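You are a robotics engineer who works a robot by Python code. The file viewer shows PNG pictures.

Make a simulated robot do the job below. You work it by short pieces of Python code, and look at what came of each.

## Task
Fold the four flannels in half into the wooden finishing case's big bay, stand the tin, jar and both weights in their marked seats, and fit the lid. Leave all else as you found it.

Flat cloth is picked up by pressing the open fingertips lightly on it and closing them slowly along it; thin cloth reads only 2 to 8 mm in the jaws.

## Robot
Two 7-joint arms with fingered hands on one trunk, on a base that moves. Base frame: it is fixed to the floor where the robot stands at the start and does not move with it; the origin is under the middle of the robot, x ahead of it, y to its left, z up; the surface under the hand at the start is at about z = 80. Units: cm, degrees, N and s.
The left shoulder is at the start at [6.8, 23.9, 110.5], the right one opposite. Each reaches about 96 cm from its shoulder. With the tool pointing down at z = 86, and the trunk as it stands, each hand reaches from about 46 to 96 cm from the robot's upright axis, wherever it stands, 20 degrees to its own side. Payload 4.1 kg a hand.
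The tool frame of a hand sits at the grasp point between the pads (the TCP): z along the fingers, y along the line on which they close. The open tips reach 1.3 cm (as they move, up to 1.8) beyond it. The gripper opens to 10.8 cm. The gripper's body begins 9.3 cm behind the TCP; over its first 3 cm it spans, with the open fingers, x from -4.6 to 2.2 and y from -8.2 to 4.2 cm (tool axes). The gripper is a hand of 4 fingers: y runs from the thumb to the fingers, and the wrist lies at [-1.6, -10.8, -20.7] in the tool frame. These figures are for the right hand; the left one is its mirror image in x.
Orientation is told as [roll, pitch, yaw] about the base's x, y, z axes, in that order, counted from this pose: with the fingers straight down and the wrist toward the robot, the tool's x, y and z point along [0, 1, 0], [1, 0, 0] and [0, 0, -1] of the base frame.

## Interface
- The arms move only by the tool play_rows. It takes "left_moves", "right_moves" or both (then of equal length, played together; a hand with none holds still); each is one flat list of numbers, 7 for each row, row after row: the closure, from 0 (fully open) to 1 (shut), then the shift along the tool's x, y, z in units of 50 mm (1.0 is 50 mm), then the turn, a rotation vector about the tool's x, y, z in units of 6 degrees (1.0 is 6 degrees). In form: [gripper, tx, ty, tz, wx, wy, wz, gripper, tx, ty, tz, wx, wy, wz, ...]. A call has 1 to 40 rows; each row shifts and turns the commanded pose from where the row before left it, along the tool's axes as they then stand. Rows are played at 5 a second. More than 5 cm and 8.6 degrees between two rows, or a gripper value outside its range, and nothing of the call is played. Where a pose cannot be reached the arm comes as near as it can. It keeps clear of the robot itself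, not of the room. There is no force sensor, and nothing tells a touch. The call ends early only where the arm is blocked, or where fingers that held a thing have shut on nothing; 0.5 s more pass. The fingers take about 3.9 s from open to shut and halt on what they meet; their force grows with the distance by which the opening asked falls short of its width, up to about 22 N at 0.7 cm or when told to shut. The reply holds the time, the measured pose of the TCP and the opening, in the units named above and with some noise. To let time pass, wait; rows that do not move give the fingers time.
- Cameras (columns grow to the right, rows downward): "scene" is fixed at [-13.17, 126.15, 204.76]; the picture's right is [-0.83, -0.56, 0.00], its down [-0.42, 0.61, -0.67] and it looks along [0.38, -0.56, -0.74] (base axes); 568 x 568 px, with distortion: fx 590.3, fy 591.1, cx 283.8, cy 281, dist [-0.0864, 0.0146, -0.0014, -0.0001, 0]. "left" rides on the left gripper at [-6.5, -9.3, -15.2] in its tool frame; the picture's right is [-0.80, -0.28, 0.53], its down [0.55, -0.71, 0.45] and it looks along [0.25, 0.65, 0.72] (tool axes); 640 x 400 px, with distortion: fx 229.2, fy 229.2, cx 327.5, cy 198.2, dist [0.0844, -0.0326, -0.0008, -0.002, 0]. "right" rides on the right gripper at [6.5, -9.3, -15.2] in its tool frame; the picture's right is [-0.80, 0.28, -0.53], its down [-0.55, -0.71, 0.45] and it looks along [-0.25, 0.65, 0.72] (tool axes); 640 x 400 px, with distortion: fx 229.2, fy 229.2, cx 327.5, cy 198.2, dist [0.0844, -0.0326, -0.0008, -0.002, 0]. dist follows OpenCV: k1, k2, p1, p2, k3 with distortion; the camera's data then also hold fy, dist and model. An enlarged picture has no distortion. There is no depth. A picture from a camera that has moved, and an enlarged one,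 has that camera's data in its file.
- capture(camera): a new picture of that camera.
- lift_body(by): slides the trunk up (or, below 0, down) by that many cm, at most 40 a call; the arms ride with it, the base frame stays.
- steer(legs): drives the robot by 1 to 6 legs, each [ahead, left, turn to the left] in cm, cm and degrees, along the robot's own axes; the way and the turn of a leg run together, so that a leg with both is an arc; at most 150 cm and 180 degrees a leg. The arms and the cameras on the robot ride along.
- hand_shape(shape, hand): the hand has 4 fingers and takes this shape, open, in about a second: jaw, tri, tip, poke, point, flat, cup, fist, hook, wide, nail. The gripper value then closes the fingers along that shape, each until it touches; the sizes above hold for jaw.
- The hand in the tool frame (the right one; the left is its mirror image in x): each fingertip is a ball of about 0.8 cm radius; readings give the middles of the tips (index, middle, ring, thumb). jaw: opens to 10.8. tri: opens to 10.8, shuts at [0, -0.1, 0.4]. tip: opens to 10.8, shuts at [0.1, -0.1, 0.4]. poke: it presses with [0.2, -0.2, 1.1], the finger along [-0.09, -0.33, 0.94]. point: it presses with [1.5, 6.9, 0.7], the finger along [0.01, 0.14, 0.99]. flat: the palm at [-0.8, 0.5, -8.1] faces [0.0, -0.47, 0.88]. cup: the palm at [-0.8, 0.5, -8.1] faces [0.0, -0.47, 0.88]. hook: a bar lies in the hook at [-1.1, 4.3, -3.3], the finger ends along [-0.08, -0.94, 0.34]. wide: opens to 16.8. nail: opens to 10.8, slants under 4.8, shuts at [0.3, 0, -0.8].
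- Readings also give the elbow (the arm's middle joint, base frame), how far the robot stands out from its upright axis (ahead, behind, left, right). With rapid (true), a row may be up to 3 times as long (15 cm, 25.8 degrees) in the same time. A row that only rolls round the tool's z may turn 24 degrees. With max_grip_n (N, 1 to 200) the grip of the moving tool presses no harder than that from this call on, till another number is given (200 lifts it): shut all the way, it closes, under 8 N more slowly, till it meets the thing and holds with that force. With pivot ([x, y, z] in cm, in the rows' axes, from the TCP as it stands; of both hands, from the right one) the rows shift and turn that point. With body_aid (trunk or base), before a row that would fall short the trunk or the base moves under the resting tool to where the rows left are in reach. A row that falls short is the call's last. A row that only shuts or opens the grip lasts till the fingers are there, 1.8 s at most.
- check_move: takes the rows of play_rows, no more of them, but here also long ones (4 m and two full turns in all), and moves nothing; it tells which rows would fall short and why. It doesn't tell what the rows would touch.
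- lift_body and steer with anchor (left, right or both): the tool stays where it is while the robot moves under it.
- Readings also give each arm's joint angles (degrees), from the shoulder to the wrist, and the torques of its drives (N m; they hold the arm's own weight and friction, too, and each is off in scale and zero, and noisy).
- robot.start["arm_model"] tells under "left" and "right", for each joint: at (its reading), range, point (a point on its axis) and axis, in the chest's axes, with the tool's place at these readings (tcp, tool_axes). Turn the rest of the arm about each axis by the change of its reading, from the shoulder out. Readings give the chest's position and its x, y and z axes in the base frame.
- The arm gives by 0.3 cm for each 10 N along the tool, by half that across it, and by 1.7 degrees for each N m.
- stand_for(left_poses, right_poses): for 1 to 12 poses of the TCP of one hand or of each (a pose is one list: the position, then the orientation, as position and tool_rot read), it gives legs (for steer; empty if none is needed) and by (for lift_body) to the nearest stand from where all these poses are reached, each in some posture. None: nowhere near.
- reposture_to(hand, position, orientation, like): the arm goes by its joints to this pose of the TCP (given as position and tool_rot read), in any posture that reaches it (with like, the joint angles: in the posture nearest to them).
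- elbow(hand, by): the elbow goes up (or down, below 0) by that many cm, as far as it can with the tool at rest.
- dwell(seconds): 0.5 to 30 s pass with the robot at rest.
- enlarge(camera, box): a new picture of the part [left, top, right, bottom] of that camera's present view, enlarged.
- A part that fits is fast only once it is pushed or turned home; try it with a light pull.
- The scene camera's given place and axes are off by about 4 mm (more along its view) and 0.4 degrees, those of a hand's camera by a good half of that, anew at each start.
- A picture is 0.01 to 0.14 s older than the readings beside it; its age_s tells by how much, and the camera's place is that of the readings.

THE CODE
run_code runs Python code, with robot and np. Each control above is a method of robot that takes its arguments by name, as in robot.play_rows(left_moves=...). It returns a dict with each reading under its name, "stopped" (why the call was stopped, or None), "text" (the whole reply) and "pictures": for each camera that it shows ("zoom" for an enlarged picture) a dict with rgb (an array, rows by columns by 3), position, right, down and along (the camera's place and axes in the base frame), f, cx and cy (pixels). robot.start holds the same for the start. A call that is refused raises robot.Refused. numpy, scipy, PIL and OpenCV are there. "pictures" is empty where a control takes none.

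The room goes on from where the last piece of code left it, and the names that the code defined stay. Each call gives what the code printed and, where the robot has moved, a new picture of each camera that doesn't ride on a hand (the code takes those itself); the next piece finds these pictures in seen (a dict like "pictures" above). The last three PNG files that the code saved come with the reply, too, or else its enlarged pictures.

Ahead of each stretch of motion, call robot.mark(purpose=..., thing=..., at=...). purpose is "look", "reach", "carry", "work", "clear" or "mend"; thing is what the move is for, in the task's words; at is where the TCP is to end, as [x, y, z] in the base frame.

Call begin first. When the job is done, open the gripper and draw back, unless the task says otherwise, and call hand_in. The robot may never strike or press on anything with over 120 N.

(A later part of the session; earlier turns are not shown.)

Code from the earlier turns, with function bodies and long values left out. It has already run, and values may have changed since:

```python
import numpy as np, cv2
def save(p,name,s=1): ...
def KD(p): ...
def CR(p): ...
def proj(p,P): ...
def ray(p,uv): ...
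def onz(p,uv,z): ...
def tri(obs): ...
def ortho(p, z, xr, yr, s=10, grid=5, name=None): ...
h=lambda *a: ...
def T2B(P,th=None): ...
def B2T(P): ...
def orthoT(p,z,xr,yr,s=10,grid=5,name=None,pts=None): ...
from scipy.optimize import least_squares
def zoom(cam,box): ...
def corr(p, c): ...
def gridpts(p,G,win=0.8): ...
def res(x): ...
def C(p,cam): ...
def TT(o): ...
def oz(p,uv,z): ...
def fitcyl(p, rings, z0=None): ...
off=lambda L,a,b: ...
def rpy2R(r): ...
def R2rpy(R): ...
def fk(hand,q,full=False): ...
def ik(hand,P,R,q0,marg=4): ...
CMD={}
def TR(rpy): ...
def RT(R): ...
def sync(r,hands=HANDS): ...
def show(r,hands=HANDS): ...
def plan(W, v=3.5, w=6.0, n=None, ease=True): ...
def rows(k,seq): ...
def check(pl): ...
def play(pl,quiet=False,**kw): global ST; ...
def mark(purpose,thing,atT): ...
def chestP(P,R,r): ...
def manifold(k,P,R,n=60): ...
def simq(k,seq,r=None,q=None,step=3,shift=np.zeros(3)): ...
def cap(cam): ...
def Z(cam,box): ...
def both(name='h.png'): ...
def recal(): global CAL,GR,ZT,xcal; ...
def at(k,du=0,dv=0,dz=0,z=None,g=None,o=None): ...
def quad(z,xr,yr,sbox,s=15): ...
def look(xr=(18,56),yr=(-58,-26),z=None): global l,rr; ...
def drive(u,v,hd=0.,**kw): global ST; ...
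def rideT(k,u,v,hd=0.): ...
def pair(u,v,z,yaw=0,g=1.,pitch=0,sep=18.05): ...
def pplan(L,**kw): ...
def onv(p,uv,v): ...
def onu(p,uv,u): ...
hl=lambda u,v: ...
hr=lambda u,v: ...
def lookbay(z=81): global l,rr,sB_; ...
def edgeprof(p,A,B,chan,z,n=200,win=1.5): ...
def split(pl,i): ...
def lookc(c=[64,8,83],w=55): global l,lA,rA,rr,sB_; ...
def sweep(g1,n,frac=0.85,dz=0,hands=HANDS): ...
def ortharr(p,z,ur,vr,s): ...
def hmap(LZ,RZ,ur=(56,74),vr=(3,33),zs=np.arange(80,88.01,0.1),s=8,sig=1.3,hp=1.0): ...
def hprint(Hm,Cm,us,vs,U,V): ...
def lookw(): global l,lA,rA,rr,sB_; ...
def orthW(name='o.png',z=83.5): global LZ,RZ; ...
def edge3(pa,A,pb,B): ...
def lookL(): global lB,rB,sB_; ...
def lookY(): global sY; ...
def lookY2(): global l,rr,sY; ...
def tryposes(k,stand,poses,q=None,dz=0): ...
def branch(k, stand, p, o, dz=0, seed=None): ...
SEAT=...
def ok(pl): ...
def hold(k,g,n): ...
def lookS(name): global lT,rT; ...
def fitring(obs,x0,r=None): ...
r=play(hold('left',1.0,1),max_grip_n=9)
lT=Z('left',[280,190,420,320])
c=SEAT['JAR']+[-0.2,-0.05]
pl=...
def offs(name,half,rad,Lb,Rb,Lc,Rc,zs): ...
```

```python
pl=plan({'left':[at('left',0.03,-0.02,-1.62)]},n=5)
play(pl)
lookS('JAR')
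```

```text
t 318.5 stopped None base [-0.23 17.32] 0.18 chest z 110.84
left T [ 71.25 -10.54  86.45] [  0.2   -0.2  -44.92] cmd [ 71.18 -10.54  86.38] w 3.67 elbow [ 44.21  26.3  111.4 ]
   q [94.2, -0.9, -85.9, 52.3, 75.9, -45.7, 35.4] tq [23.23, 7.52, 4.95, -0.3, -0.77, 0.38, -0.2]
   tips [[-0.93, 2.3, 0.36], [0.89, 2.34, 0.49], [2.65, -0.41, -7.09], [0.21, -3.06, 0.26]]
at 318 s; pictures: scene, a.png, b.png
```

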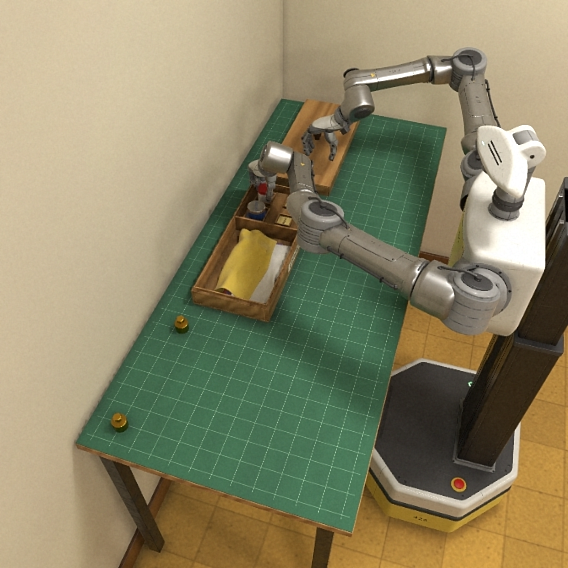

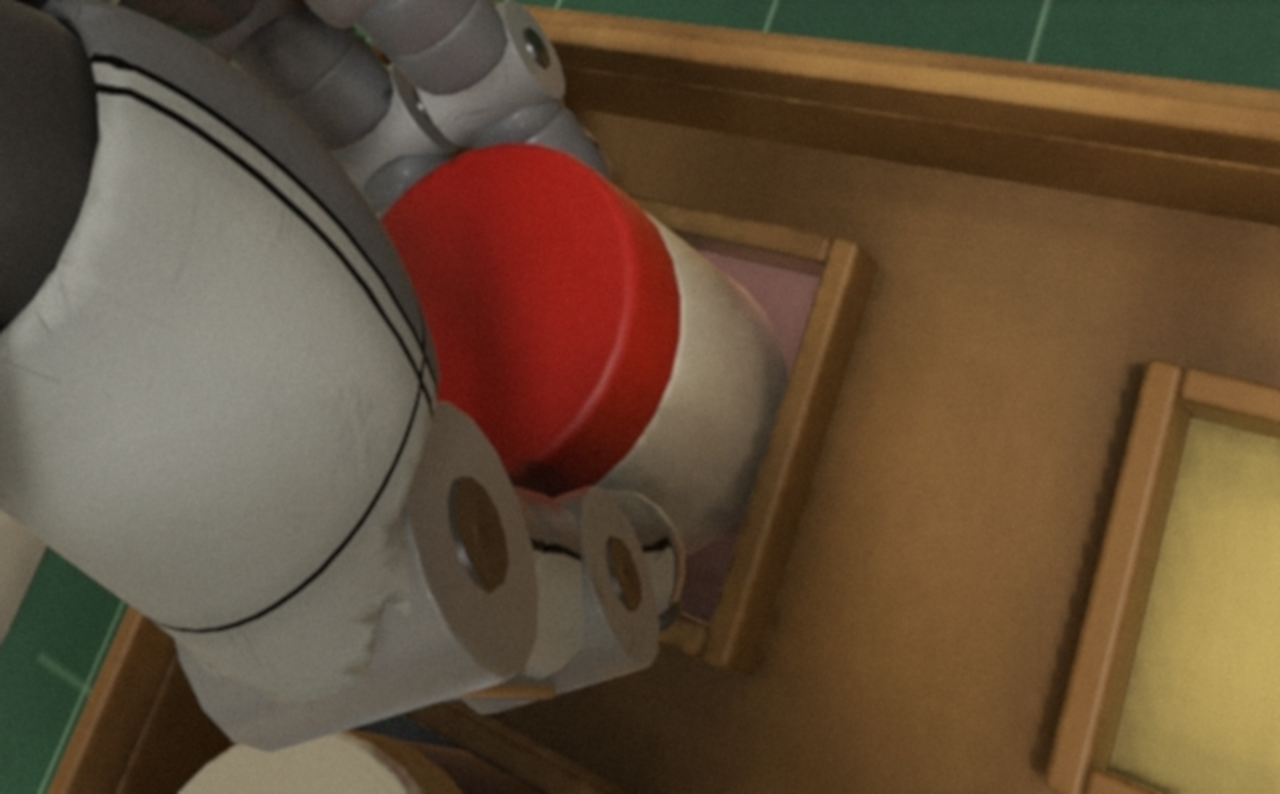

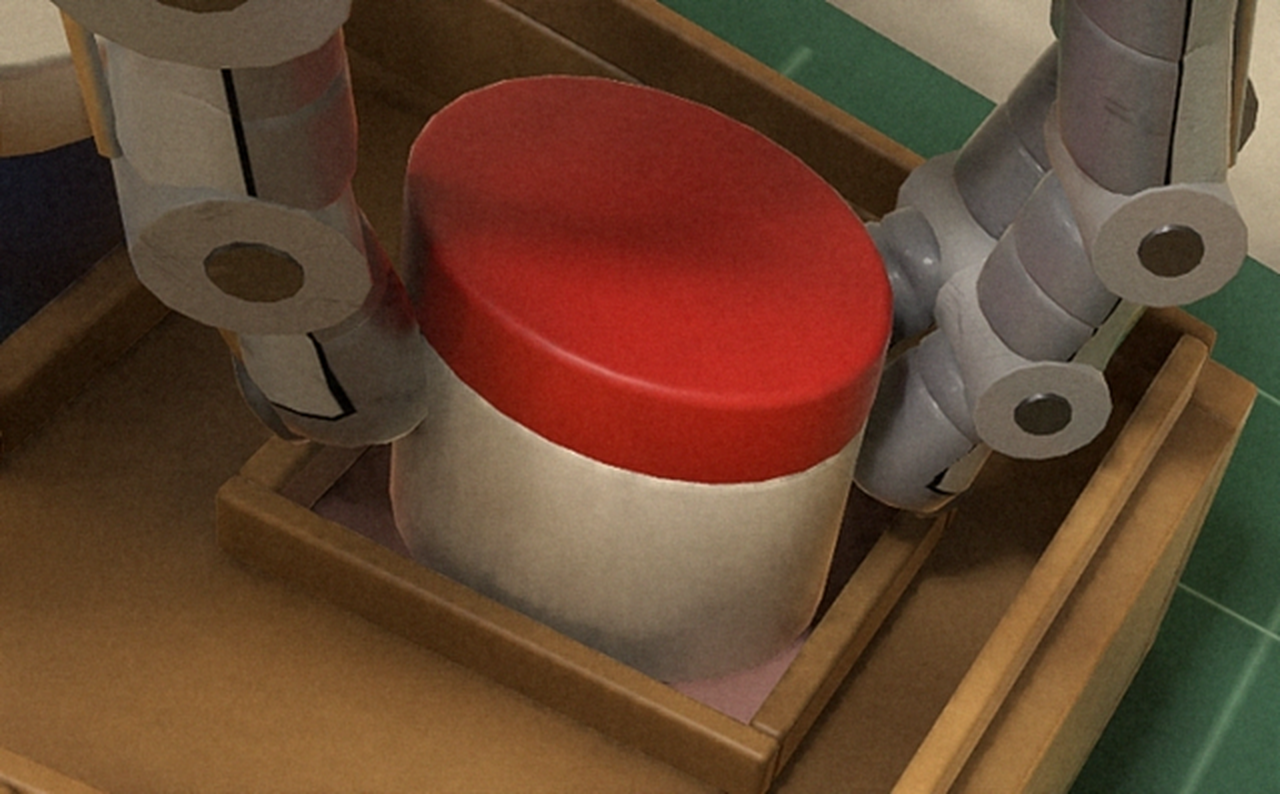

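```python
mark('clear','jar',[71.2,-10.5,92])
r=play(hold('left',0.5,1),quiet=True);print(r['left_width'],r['stopped'])
pl=plan({'left':[at('left',0,0,3.8,g=.5),((71.2,-7,92.8),[0,0,-43],.48)]},v=3.2,ease=False);ok(pl);r=play(pl,quiet=True);assert not r['stopped']
mark('reach','weight',[76.7,42.4,88.5])
pl=plan({'left':[((73,15,93.5),[0,0,-30],.45),((76,37,91.5),[0,0,-17],.42),((76.7,42.4,88.5),[0,0,-15],.4)]},v=4.3);ok(pl)
play(pl)
lT=Z('left',[310,210,420,300]);save(lT,'a.png',2)
rS=Z('right',[0,20,240,205]);save(rS,'b.png',2)
```

```text
5.35 None
t 325.8 stopped None base [-0.23 17.32] 0.18 chest z 110.44
left T [76.77 42.39 88.51] [ -0.     0.1  -15.02] cmd [76.7 42.4 88.5] w 6.41 elbow [ 38.25  65.63 115.9 ]
   q [82.9, 61.0, -89.4, 95.0, 66.7, -44.5, 49.7] tq [22.71, 7.3, 7.47, -0.26, -0.93, 0.41, -0.1]
   tips [[-1.01, 3.99, 0.42], [0.86, 4.01, 0.36], [2.77, -0.7, -5.99], [0.38, -4.04, 0.29]]
at 326 s; pictures: scene, a.png, b.png
```

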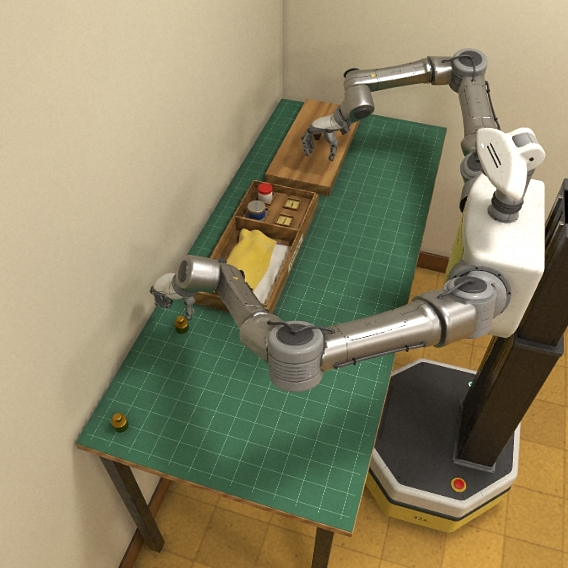

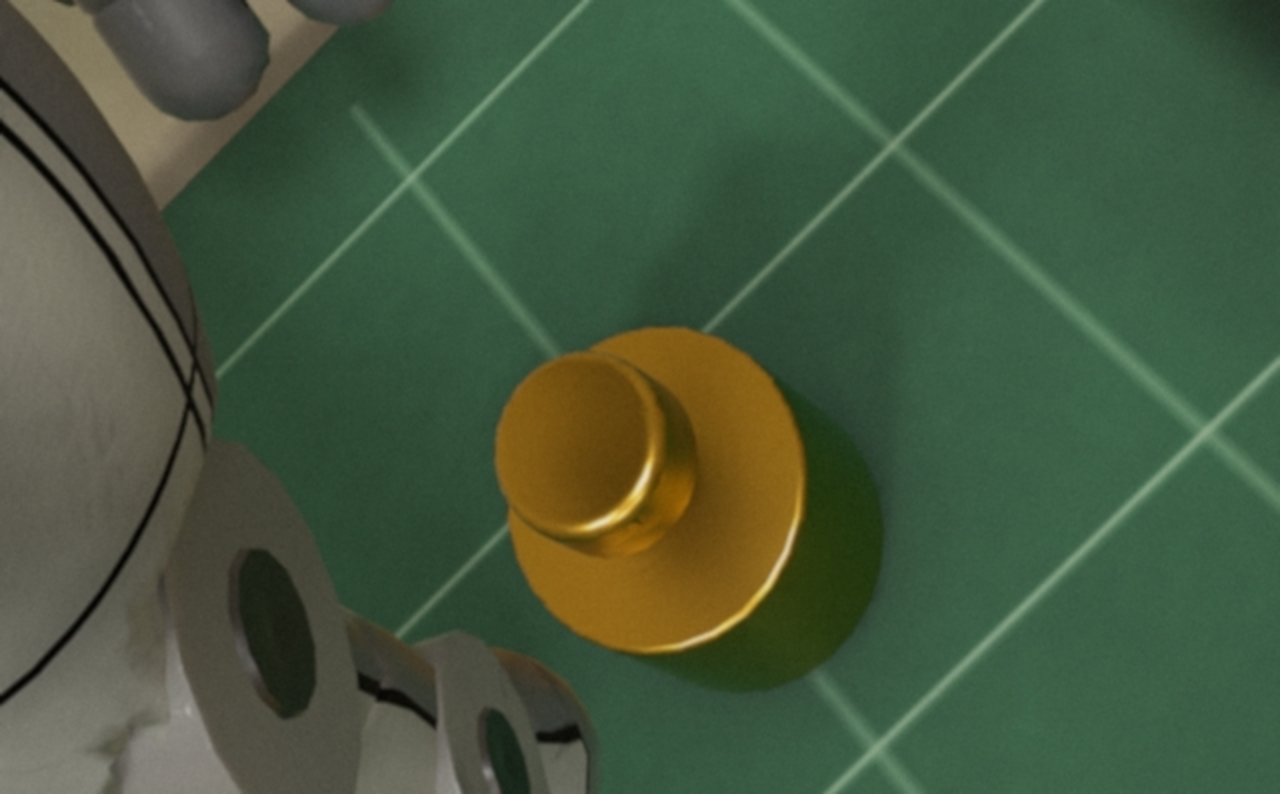

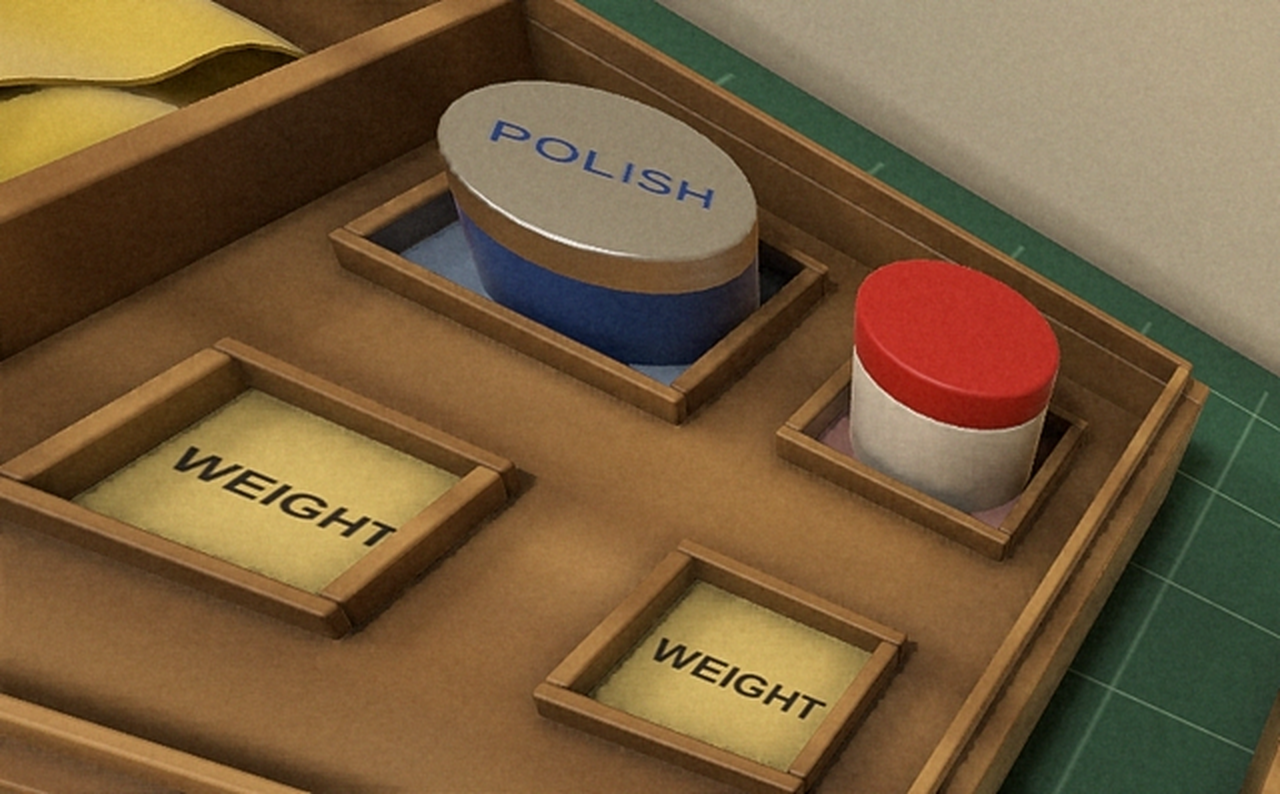

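```python
bot=[h(*p) for p in [(850,440),(878,490),(884,540),(872,595),(838,648),(790,683),(740,691),(700,684)]]
top=[h(*p) for p in [(670,326),(730,342),(775,385),(805,470),(790,560),(745,620),(660,654),(590,640),(535,592),(510,520),(615,337)]]
x,e=fitcyl(lT,[(bot,0),(top,0)]);print(x,e)
assert np.hypot(x[0]-76.7,x[1]-42.4)<0.5
w1=np.array([x[0]-0.05,x[1],82.1])
mark('reach','weight',w1)
pl=plan({'left':[((w1[0],w1[1],85.5),[0,0,-15],.43),(w1,[0,0,-15],.46)]},n=6);ok(pl)
r=play(pl);assert not r['stopped']
r=play(hold('left',1.0,1),max_grip_n=12)
lT=Z('left',[280,190,420,320]);save(lT,'a.png',2)
sT=Z('scene',[150,285,215,350]);save(sT,'b.png',2)
```

```text
[76.65 42.38 82.16  1.8 ] 0.021565924988677265
t 327.4 stopped None base [-0.23 17.32] 0.18 chest z 110.44
left T [76.62 42.38 82.04] [ -0.     0.1  -15.02] cmd [76.6  42.38 82.1 ] w 5.85 elbow [ 38.71  65.39 111.9 ]
   q [76.4, 58.3, -89.5, 92.9, 59.1, -41.0, 53.1] tq [22.74, 7.94, 7.43, 0.05, -0.83, 0.47, -0.18]
   tips [[-0.99, 3.69, 0.32], [0.87, 3.74, 0.36], [2.77, -0.7, -5.99], [0.43, -3.73, 0.27]]
t 329.3 stopped None base [-0.23 17.32] 0.18 chest z 110.44
left T [76.61 42.38 82.06] [ -0.     0.1  -15.02] cmd [76.6  42.38 82.1 ] w 2.86 elbow [ 38.71  65.39 111.9 ]
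   q [76.4, 58.3, -89.5, 92.9, 59.1, -41.0, 53.1] tq [22.73, 8.62, 7.24, 0.39, -0.99, 0.5, -0.11]
   tips [[-1.01, 1.98, 0.46], [0.95, 2.01, 0.39], [2.7, -0.7, -6.49], [0.23, -2.53, 0.29]]
at 329 s; pictures: scene, a.png, b.png
```

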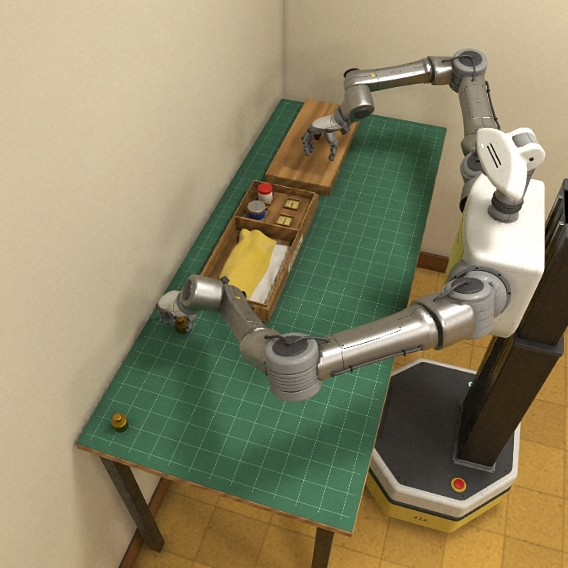

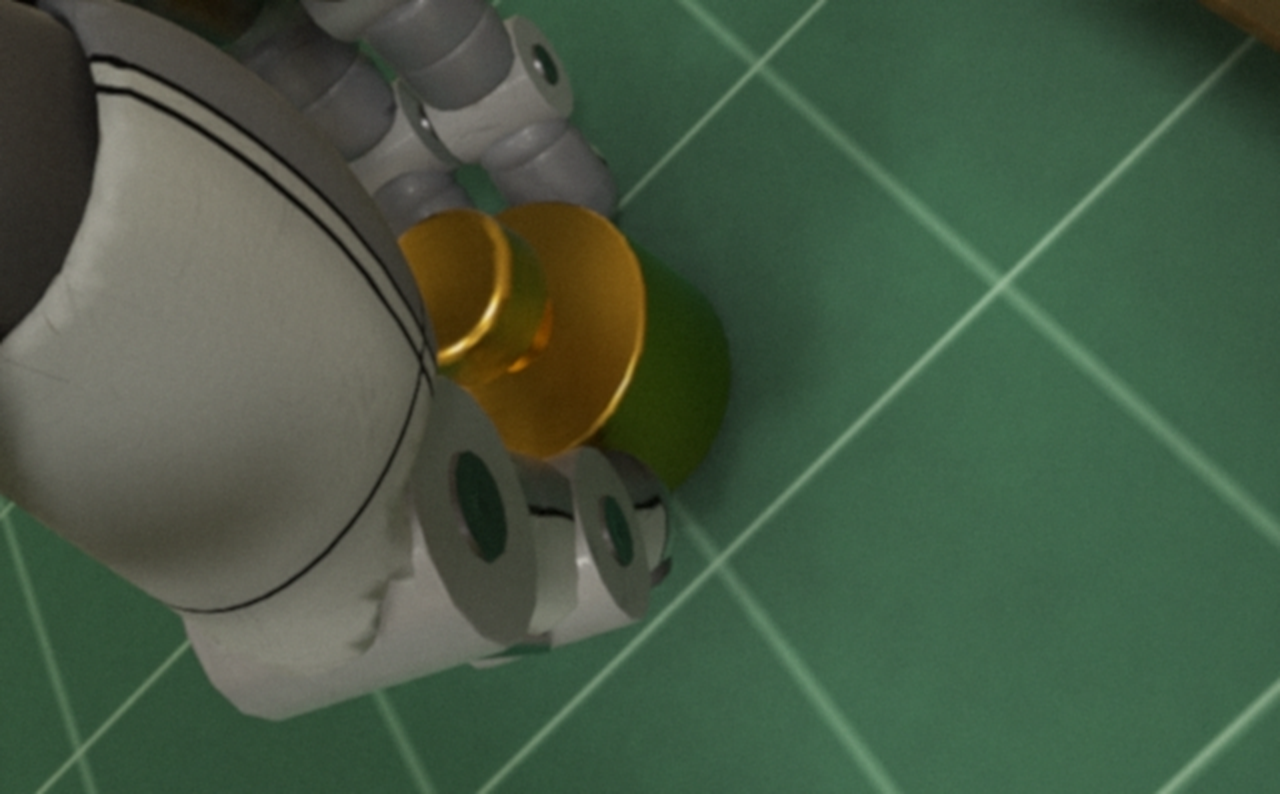

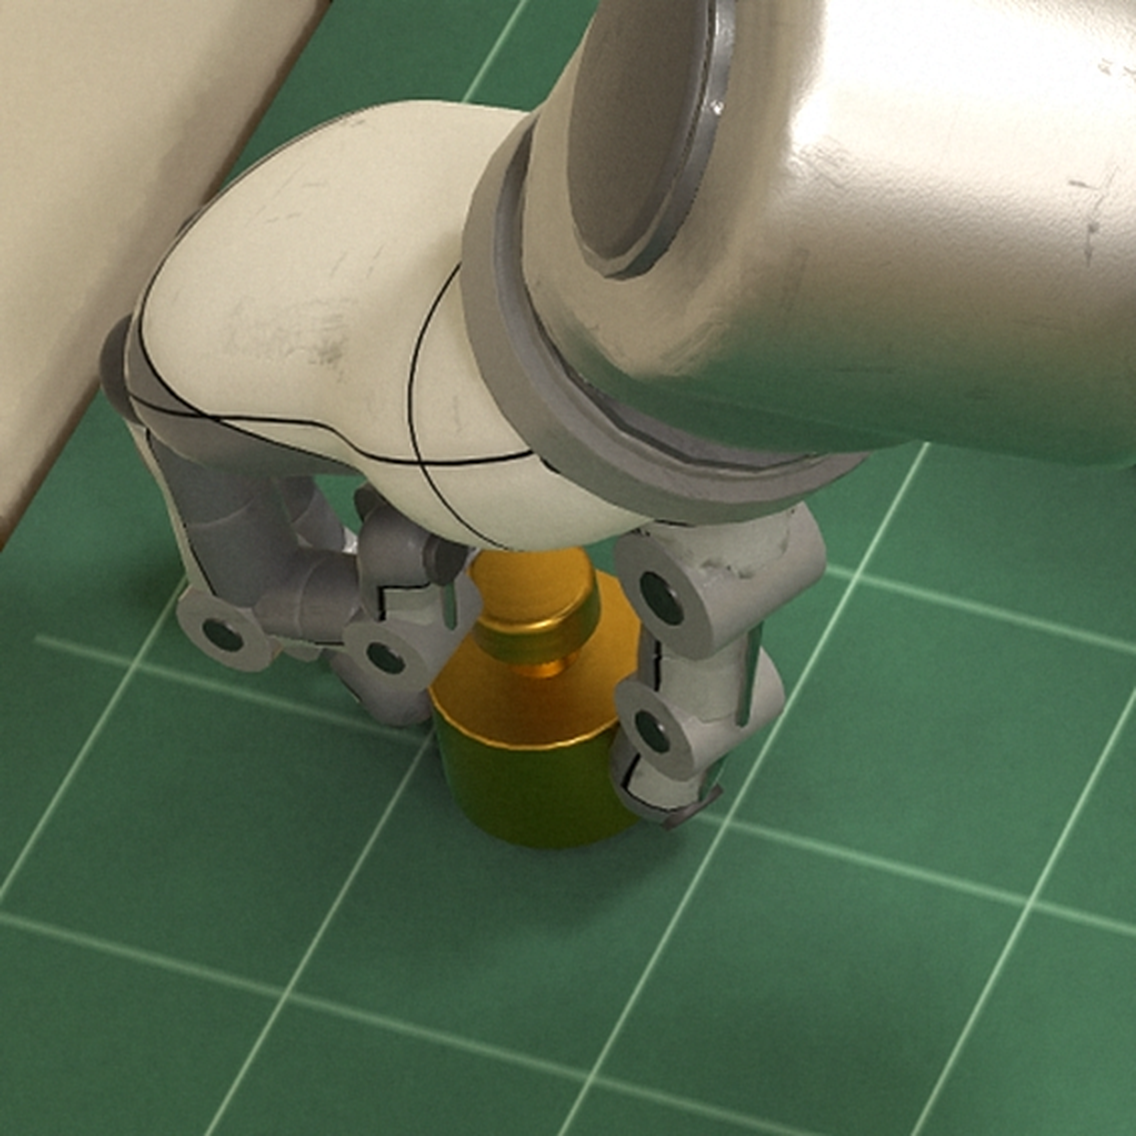

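```python
c=SEAT['W2']+[-0.17,-0.07]
mark('carry','weight',[c[0],c[1],85.6])
pl=plan({'left':[((76.3,41.8,87.5),[0,0,-15],1),((72.5,30,92),[0,0,-22],1),((65.5,5,92.5),[0,0,-39],1),((c[0]+.2,c[1]+1.0,90.3),[0,0,-45],1),((c[0],c[1],87.2),[0,0,-45],1)]},v=3.6);ok(pl)
play(pl)
lookS('W2')
```

```text
t 335.0 stopped None base [-0.23 17.32] 0.18 chest z 110.35
left T [ 62.2  -10.46  87.17] [ -0.2   -0.1  -45.02] cmd [ 62.16 -10.38  87.2 ] w 2.77 elbow [ 46.03  31.5  112.9 ]
   q [94.7, 7.9, -87.6, 79.8, 61.8, -51.2, 59.4] tq [23.32, 8.29, 7.5, -0.2, -1.15, 0.51, -0.11]
   tips [[-1.01, 1.98, 0.46], [0.95, 2.01, 0.39], [2.72, -0.44, -7.12], [0.23, -2.53, 0.29]]
at 335 s; pictures: scene, a.png, b.png
```

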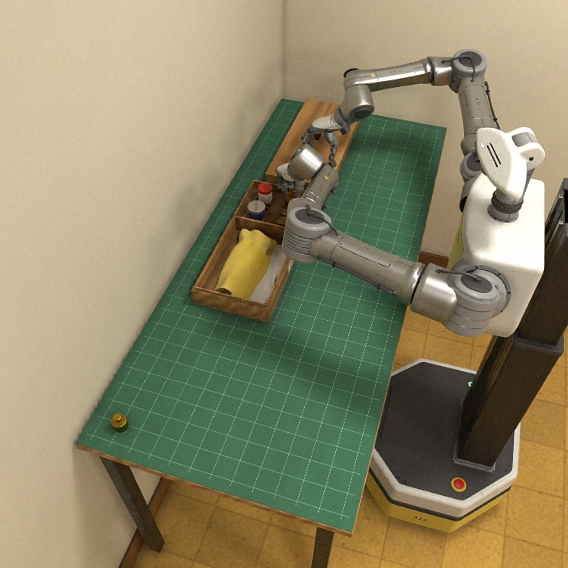

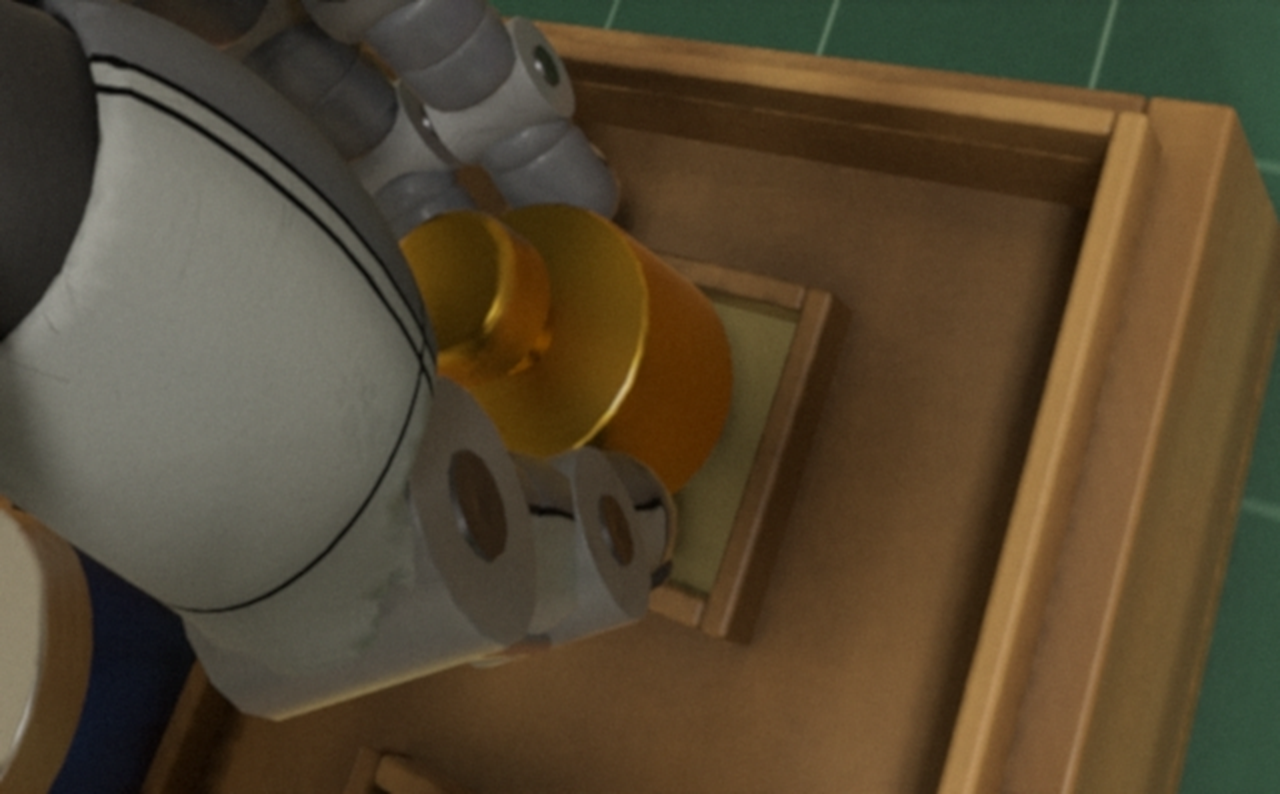

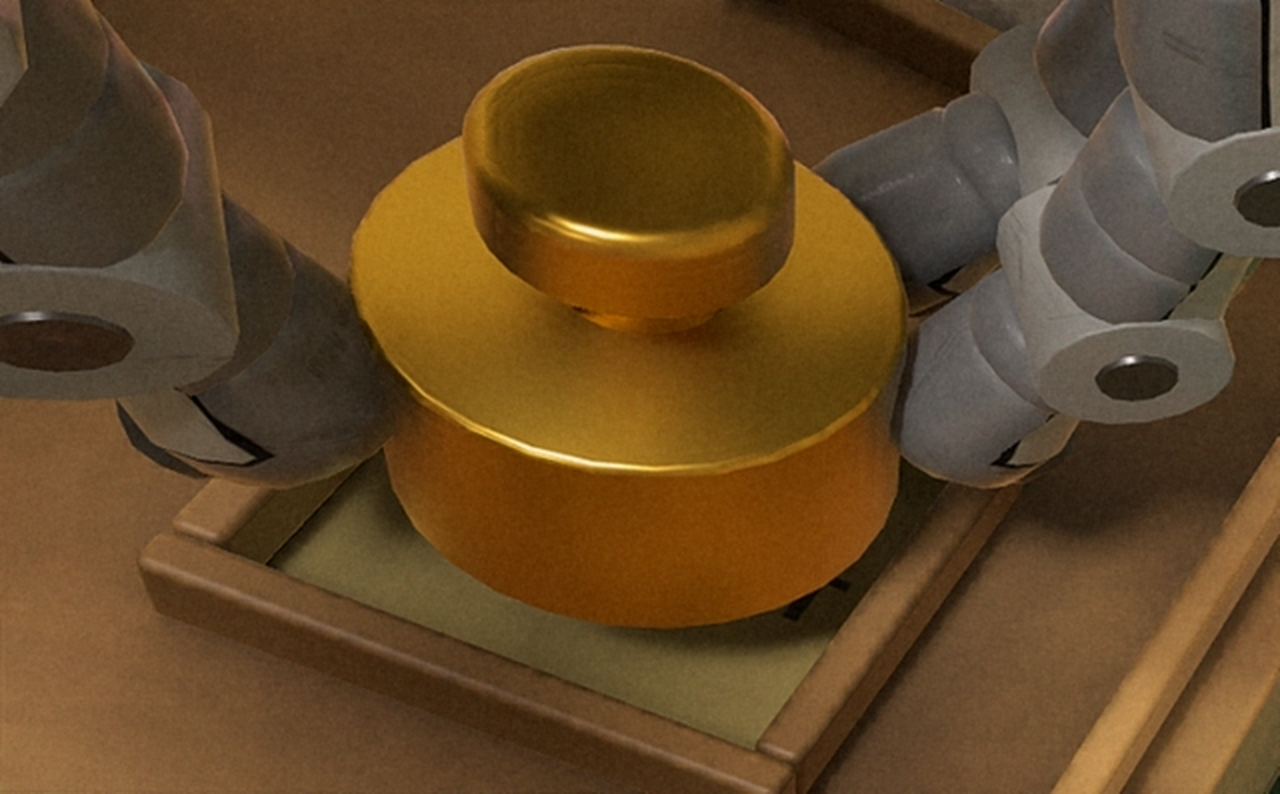

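```python
offs('W2',2.375,1.8,[(700,290),(722,328),(733,378),(725,422),(703,462),(675,492)],[(393,490),(425,538),(480,583),(560,616),(660,629),(750,617),(830,582),(885,520)],
 dict(NR=(831,293),NL=(724,637)),dict(NL=(134,562),NR=(790,790)),(84.7,84.85,85.0,85.15))
print('lip NR outer corner (left cam)',oz(lT,[h(1149,114)],86.0),'shoulder',oz(lT,[h(1233,108)],85.1))
```

```text
L seat centre [[62.22, -10.3], [62.2, -10.34]]
R seat centre [[62.34, -10.26], [62.48, -10.36]]
84.7 L [ 0.1  -0.21] 0.03 R [ 0.01 -0.08] 0.02
84.85 L [ 0.02 -0.18] 0.02 R [-0.06 -0.12] 0.01
85.0 L [-0.06 -0.16] 0.02 R [-0.13 -0.17] 0.01
85.15 L [-0.13 -0.14] 0.02 R [-0.19 -0.21] 0.01
lip NR outer corner (left cam) [[ 55.88 -15.19  86.  ]] shoulder [[ 55.23 -15.79  85.1 ]]
at 335 s; pictures: none, as the robot has not moved
```

```python
pl=plan({'left':[at('left',0.08,0.16,-0.45),at('left',0.08,0.16,-1.62)]},n=6)
play(pl)
lookS('W2')
```

```text
t 336.9 stopped None base [-0.23 17.32] 0.18 chest z 110.57
left T [ 62.31 -10.25  85.78] [  0.     0.   -45.02] cmd [ 62.24 -10.22  85.58] w 2.83 elbow [ 45.97  31.3  112.4 ]
   q [93.9, 7.4, -89.3, 79.1, 61.0, -49.9, 60.0] tq [20.74, 6.45, 5.66, 0.27, -0.65, 0.31, -0.19]
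   tips [[-1.01, 1.98, 0.46], [0.87, 2.02, 0.49], [2.72, -0.44, -7.12], [0.23, -2.53, 0.29]]
at 337 s; pictures: scene, a.png, b.png
```

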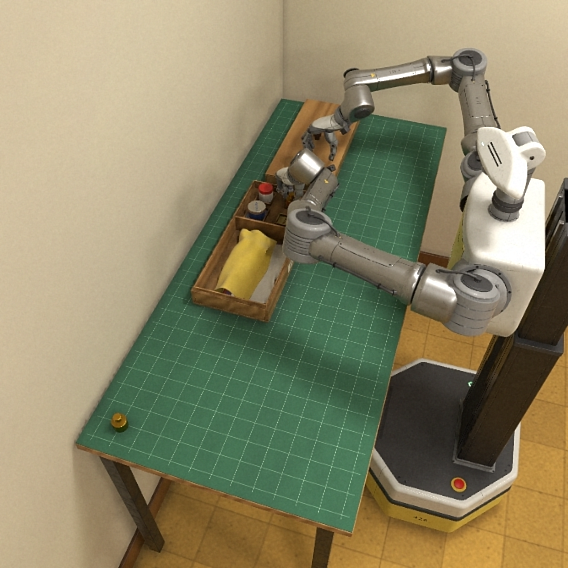

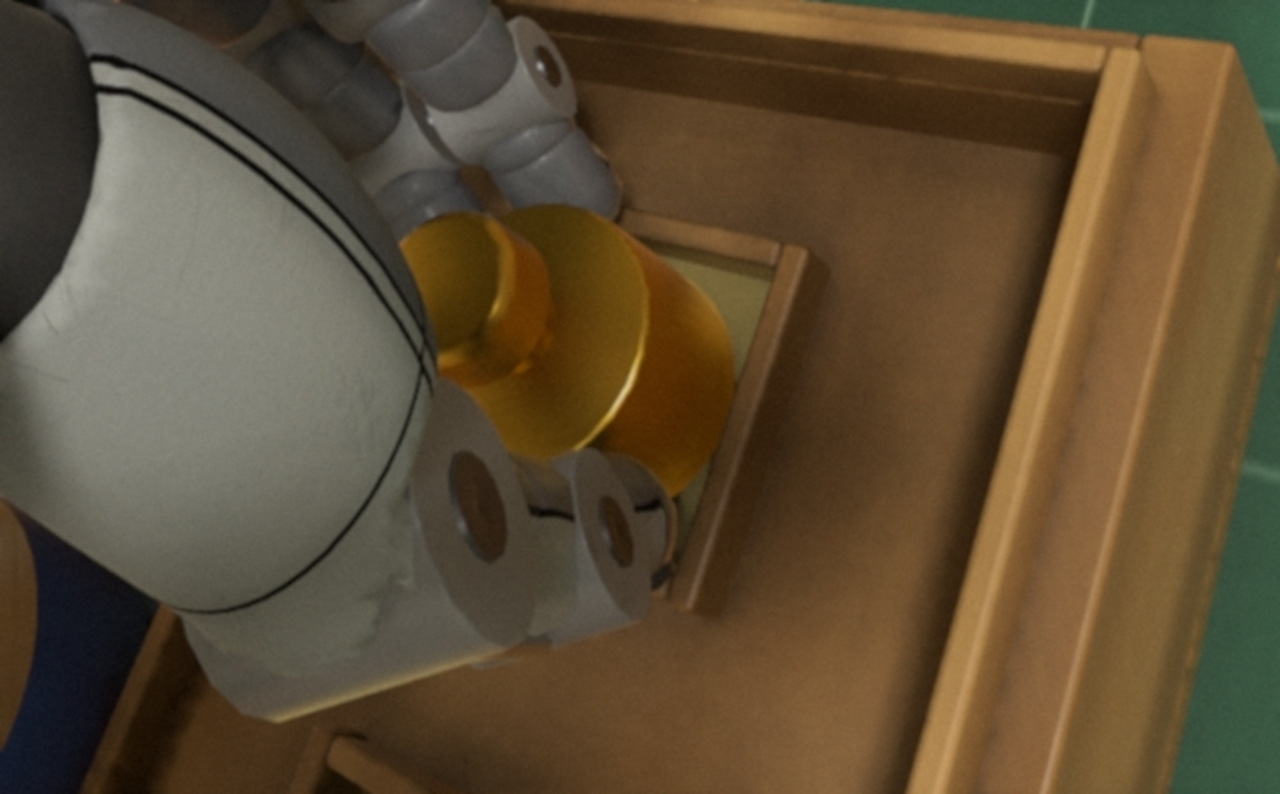

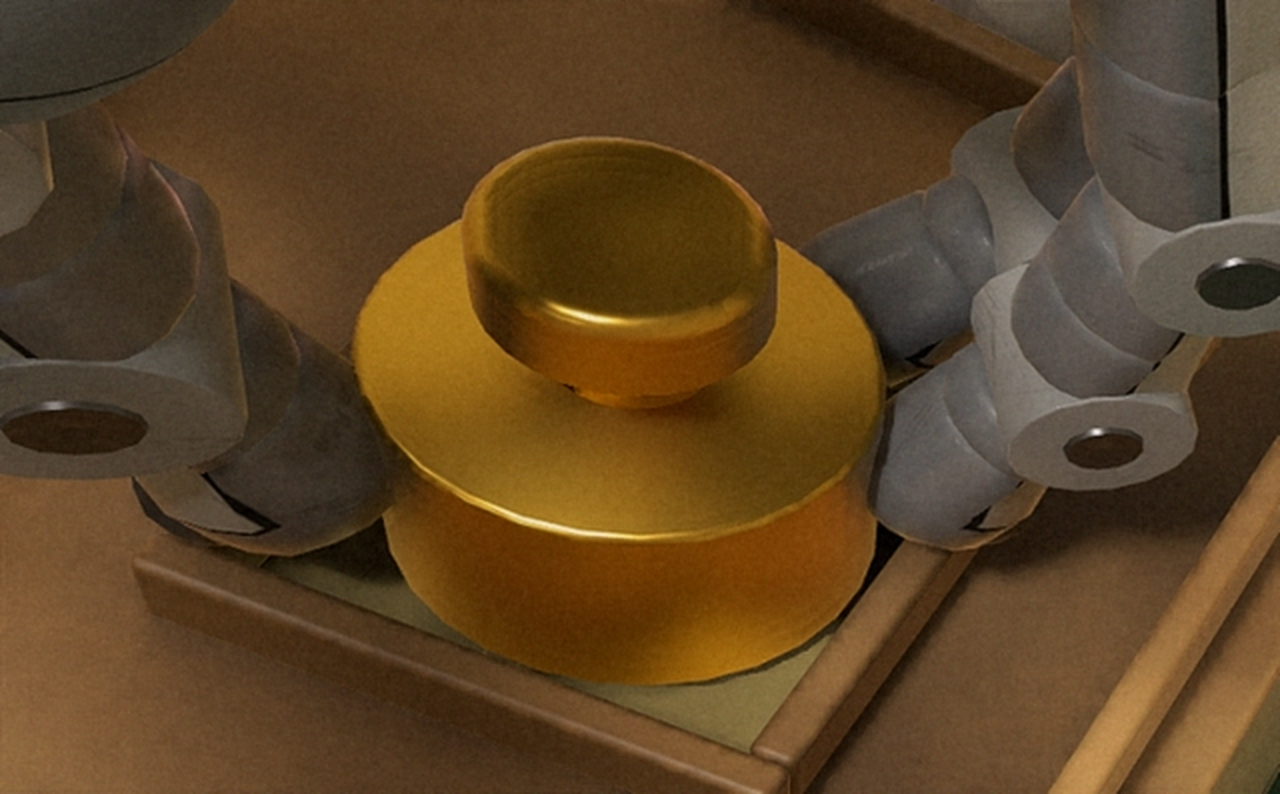

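```python
mark('clear','weight',[62.2,-10.2,92])
pl=plan({'left':[at('left',0,0,0.18,g=.56)]},n=1,ease=False)
P,R,_=pl['left'][-1]
r=play({'left':[(P,R,1.0),(P,R,.56)]},quiet=True);print(r['left_width'],r['stopped'])
if r['stopped']: sync(r,('left',));CMD['left'][2]=.56
pl=plan({'left':[at('left',0,0,4.2,g=.54),((63,-7,92.8),[0,0,-43],.5)]},v=3.2,ease=False);ok(pl);r=play(pl,quiet=True);assert not r['stopped']
mark('reach','weight',[78.7,73.4,88.5])
pl=plan({'left':[((69,22,93.5),[0,0,-25],.47),((77,62,92),[0,0,-3],.42),((78.7,73.4,88.5),[0,0,2],.4)]},v=4.3);ok(pl)
play(pl)
lT=Z('left',[310,210,420,300]);save(lT,'a.png',2)
rS=Z('right',[0,20,240,225]);save(rS,'b.png',2)
```

```text
4.9 None
t 346.3 stopped None base [-0.23 17.32] 0.18 chest z 110.43
left T [78.75 73.37 88.48] [-0.1   0.1   1.68] cmd [78.7 73.4 88.5] w 6.36 elbow [ 33.8   70.36 114.7 ]
   q [75.9, 69.5, -84.4, 64.7, 92.3, -41.8, 15.6] tq [21.85, 9.67, 5.64, -0.9, -0.83, 0.56, -0.11]
   tips [[-0.93, 3.91, 0.46], [0.88, 4.06, 0.35], [2.67, -0.79, -6.0], [0.38, -4.02, 0.27]]
at 346 s; pictures: scene, a.png, b.png
```

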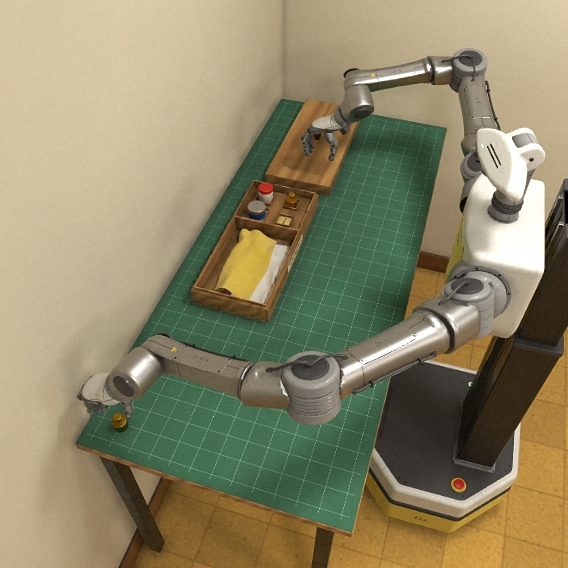

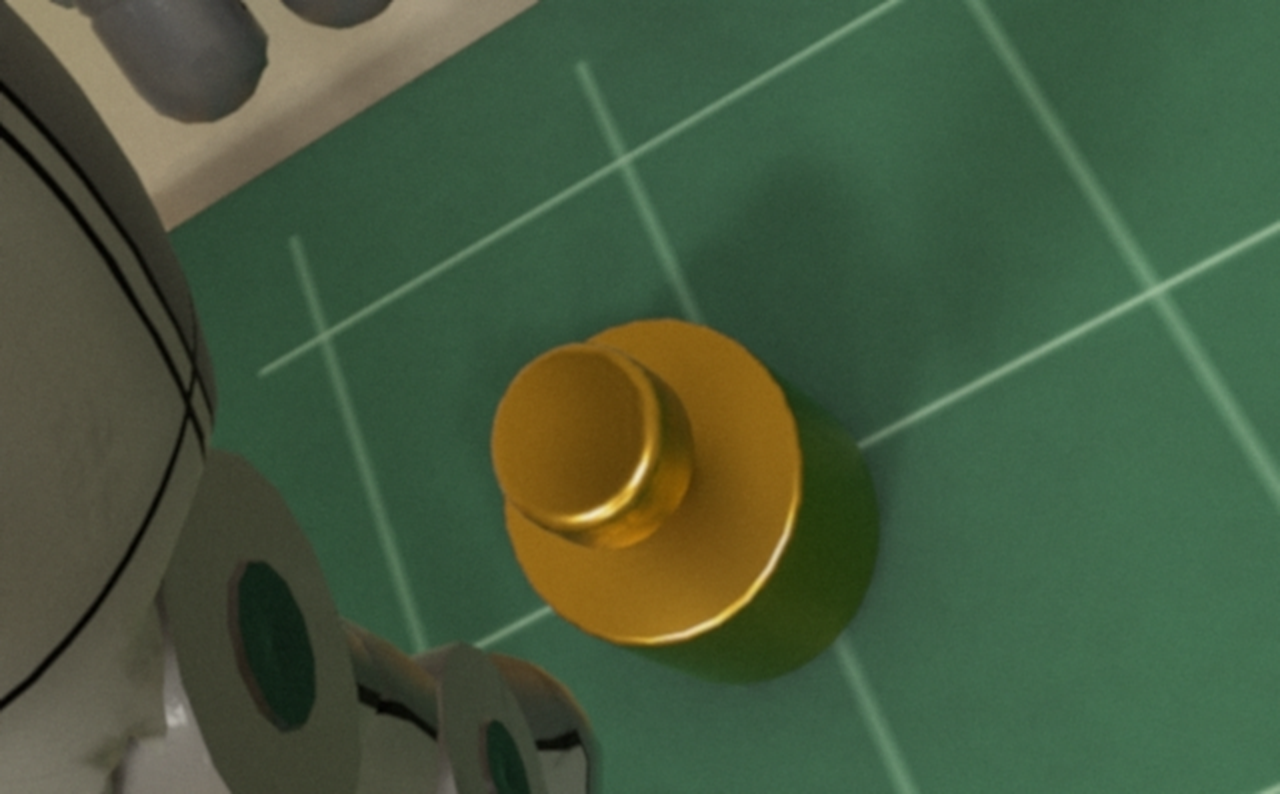

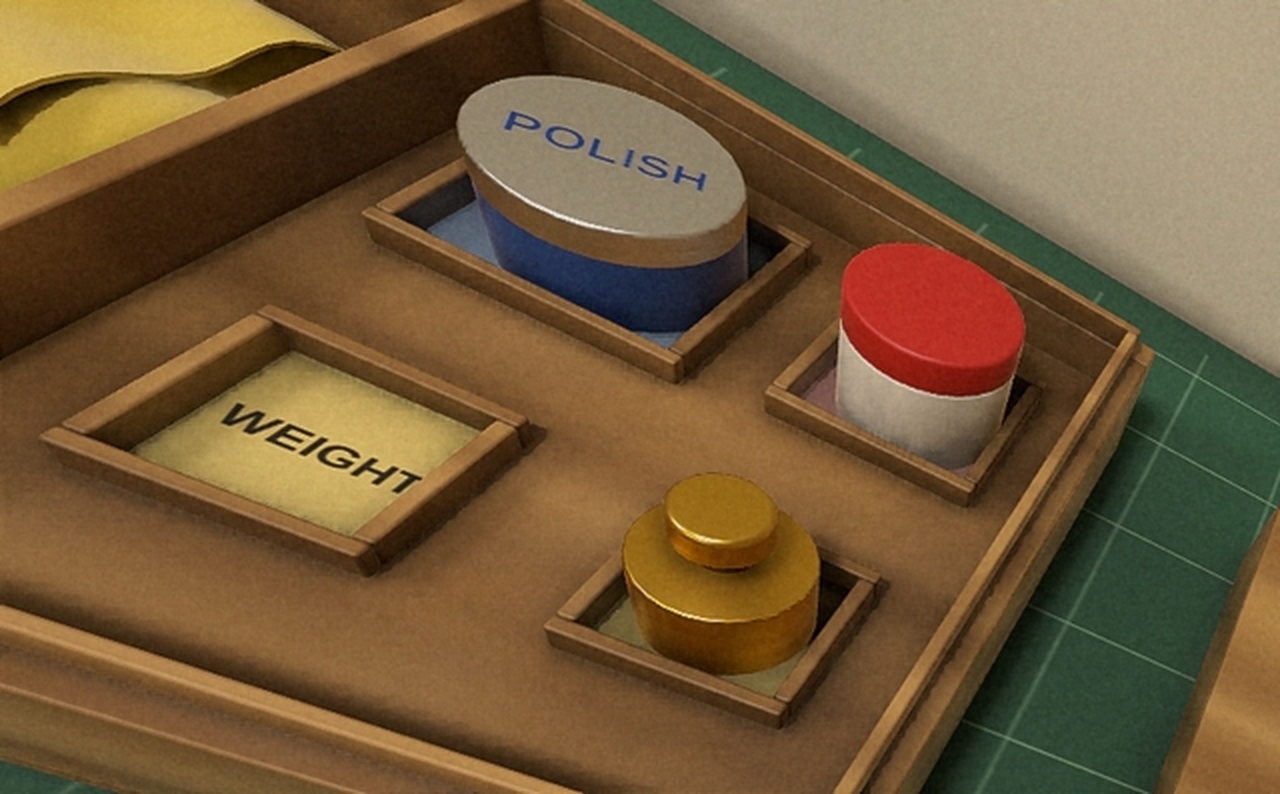

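```python
bot=[h(*p) for p in [(845,430),(873,480),(880,530),(868,585),(834,640),(786,674),(736,683),(696,676)]]
top=[h(*p) for p in [(666,318),(726,334),(771,377),(802,462),(787,552),(741,612),(656,646),(586,632),(531,584),(506,512),(611,329)]]
x,e=fitcyl(lT,[(bot,0),(top,0)]);print(x,e)
assert np.hypot(x[0]-78.7,x[1]-73.4)<0.5
w2=np.array([x[0]-0.05,x[1],82.2])
mark('reach','weight',w2)
pl=plan({'left':[((w2[0],w2[1],85.5),[0,0,2],.43),(w2,[0,0,2],.46)]},n=6);ok(pl)
r=play(pl,quiet=True);assert not r['stopped']
r=play(hold('left',1.0,1),max_grip_n=12)
assert 2.6<r['left_width']<3.2
c=SEAT['W1']+[-0.09,0.07]
mark('carry','weight',[c[0],c[1],85.8])
pl=plan({'left':[((78.3,72.8,86.5),[0,0,1],1),((74,52,91.5),[0,0,-12],1),((66,14,92.5),[0,0,-36],1),((c[0]+.2,c[1]+1.0,90.3),[0,0,-45],1),((c[0],c[1],87.3),[0,0,-45],1)]},v=3.8);ok(pl)
play(pl)
lookS('W1')
```

```text
[78.73 73.34 82.14  1.8 ] 0.02172829372862428
t 350.3 stopped None base [-0.23 17.32] 0.18 chest z 110.44
left T [78.69 73.27 82.17] [-0.1   0.1   2.18] cmd [78.68 73.34 82.2 ] w 2.83 elbow [ 34.48  69.85 111.8 ]
   q [71.5, 66.7, -86.5, 62.9, 90.7, -35.6, 17.5] tq [22.08, 10.59, 5.7, -1.03, -0.71, 0.55, -0.19]
   tips [[-0.89, 2.02, 0.34], [1.0, 1.97, 0.39], [2.67, -0.7, -6.54], [0.23, -2.52, 0.32]]
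t 357.1 stopped None base [-0.23 17.32] 0.18 chest z 110.37
left T [62.28 -2.28 87.23] [ -0.2   -0.1  -44.82] cmd [62.23 -2.21 87.3 ] w 2.94 elbow [ 47.2  39.8 113.3]
   q [91.6, 20.0, -88.0, 93.9, 57.9, -52.0, 61.8] tq [23.11, 7.69, 8.33, 0.26, -1.12, 0.53, -0.15]
   tips [[-0.89, 2.02, 0.34], [1.0, 2.02, 0.43], [2.77, -0.42, -7.04], [0.23, -2.52, 0.32]]
at 357 s; pictures: scene, a.png, b.png
```

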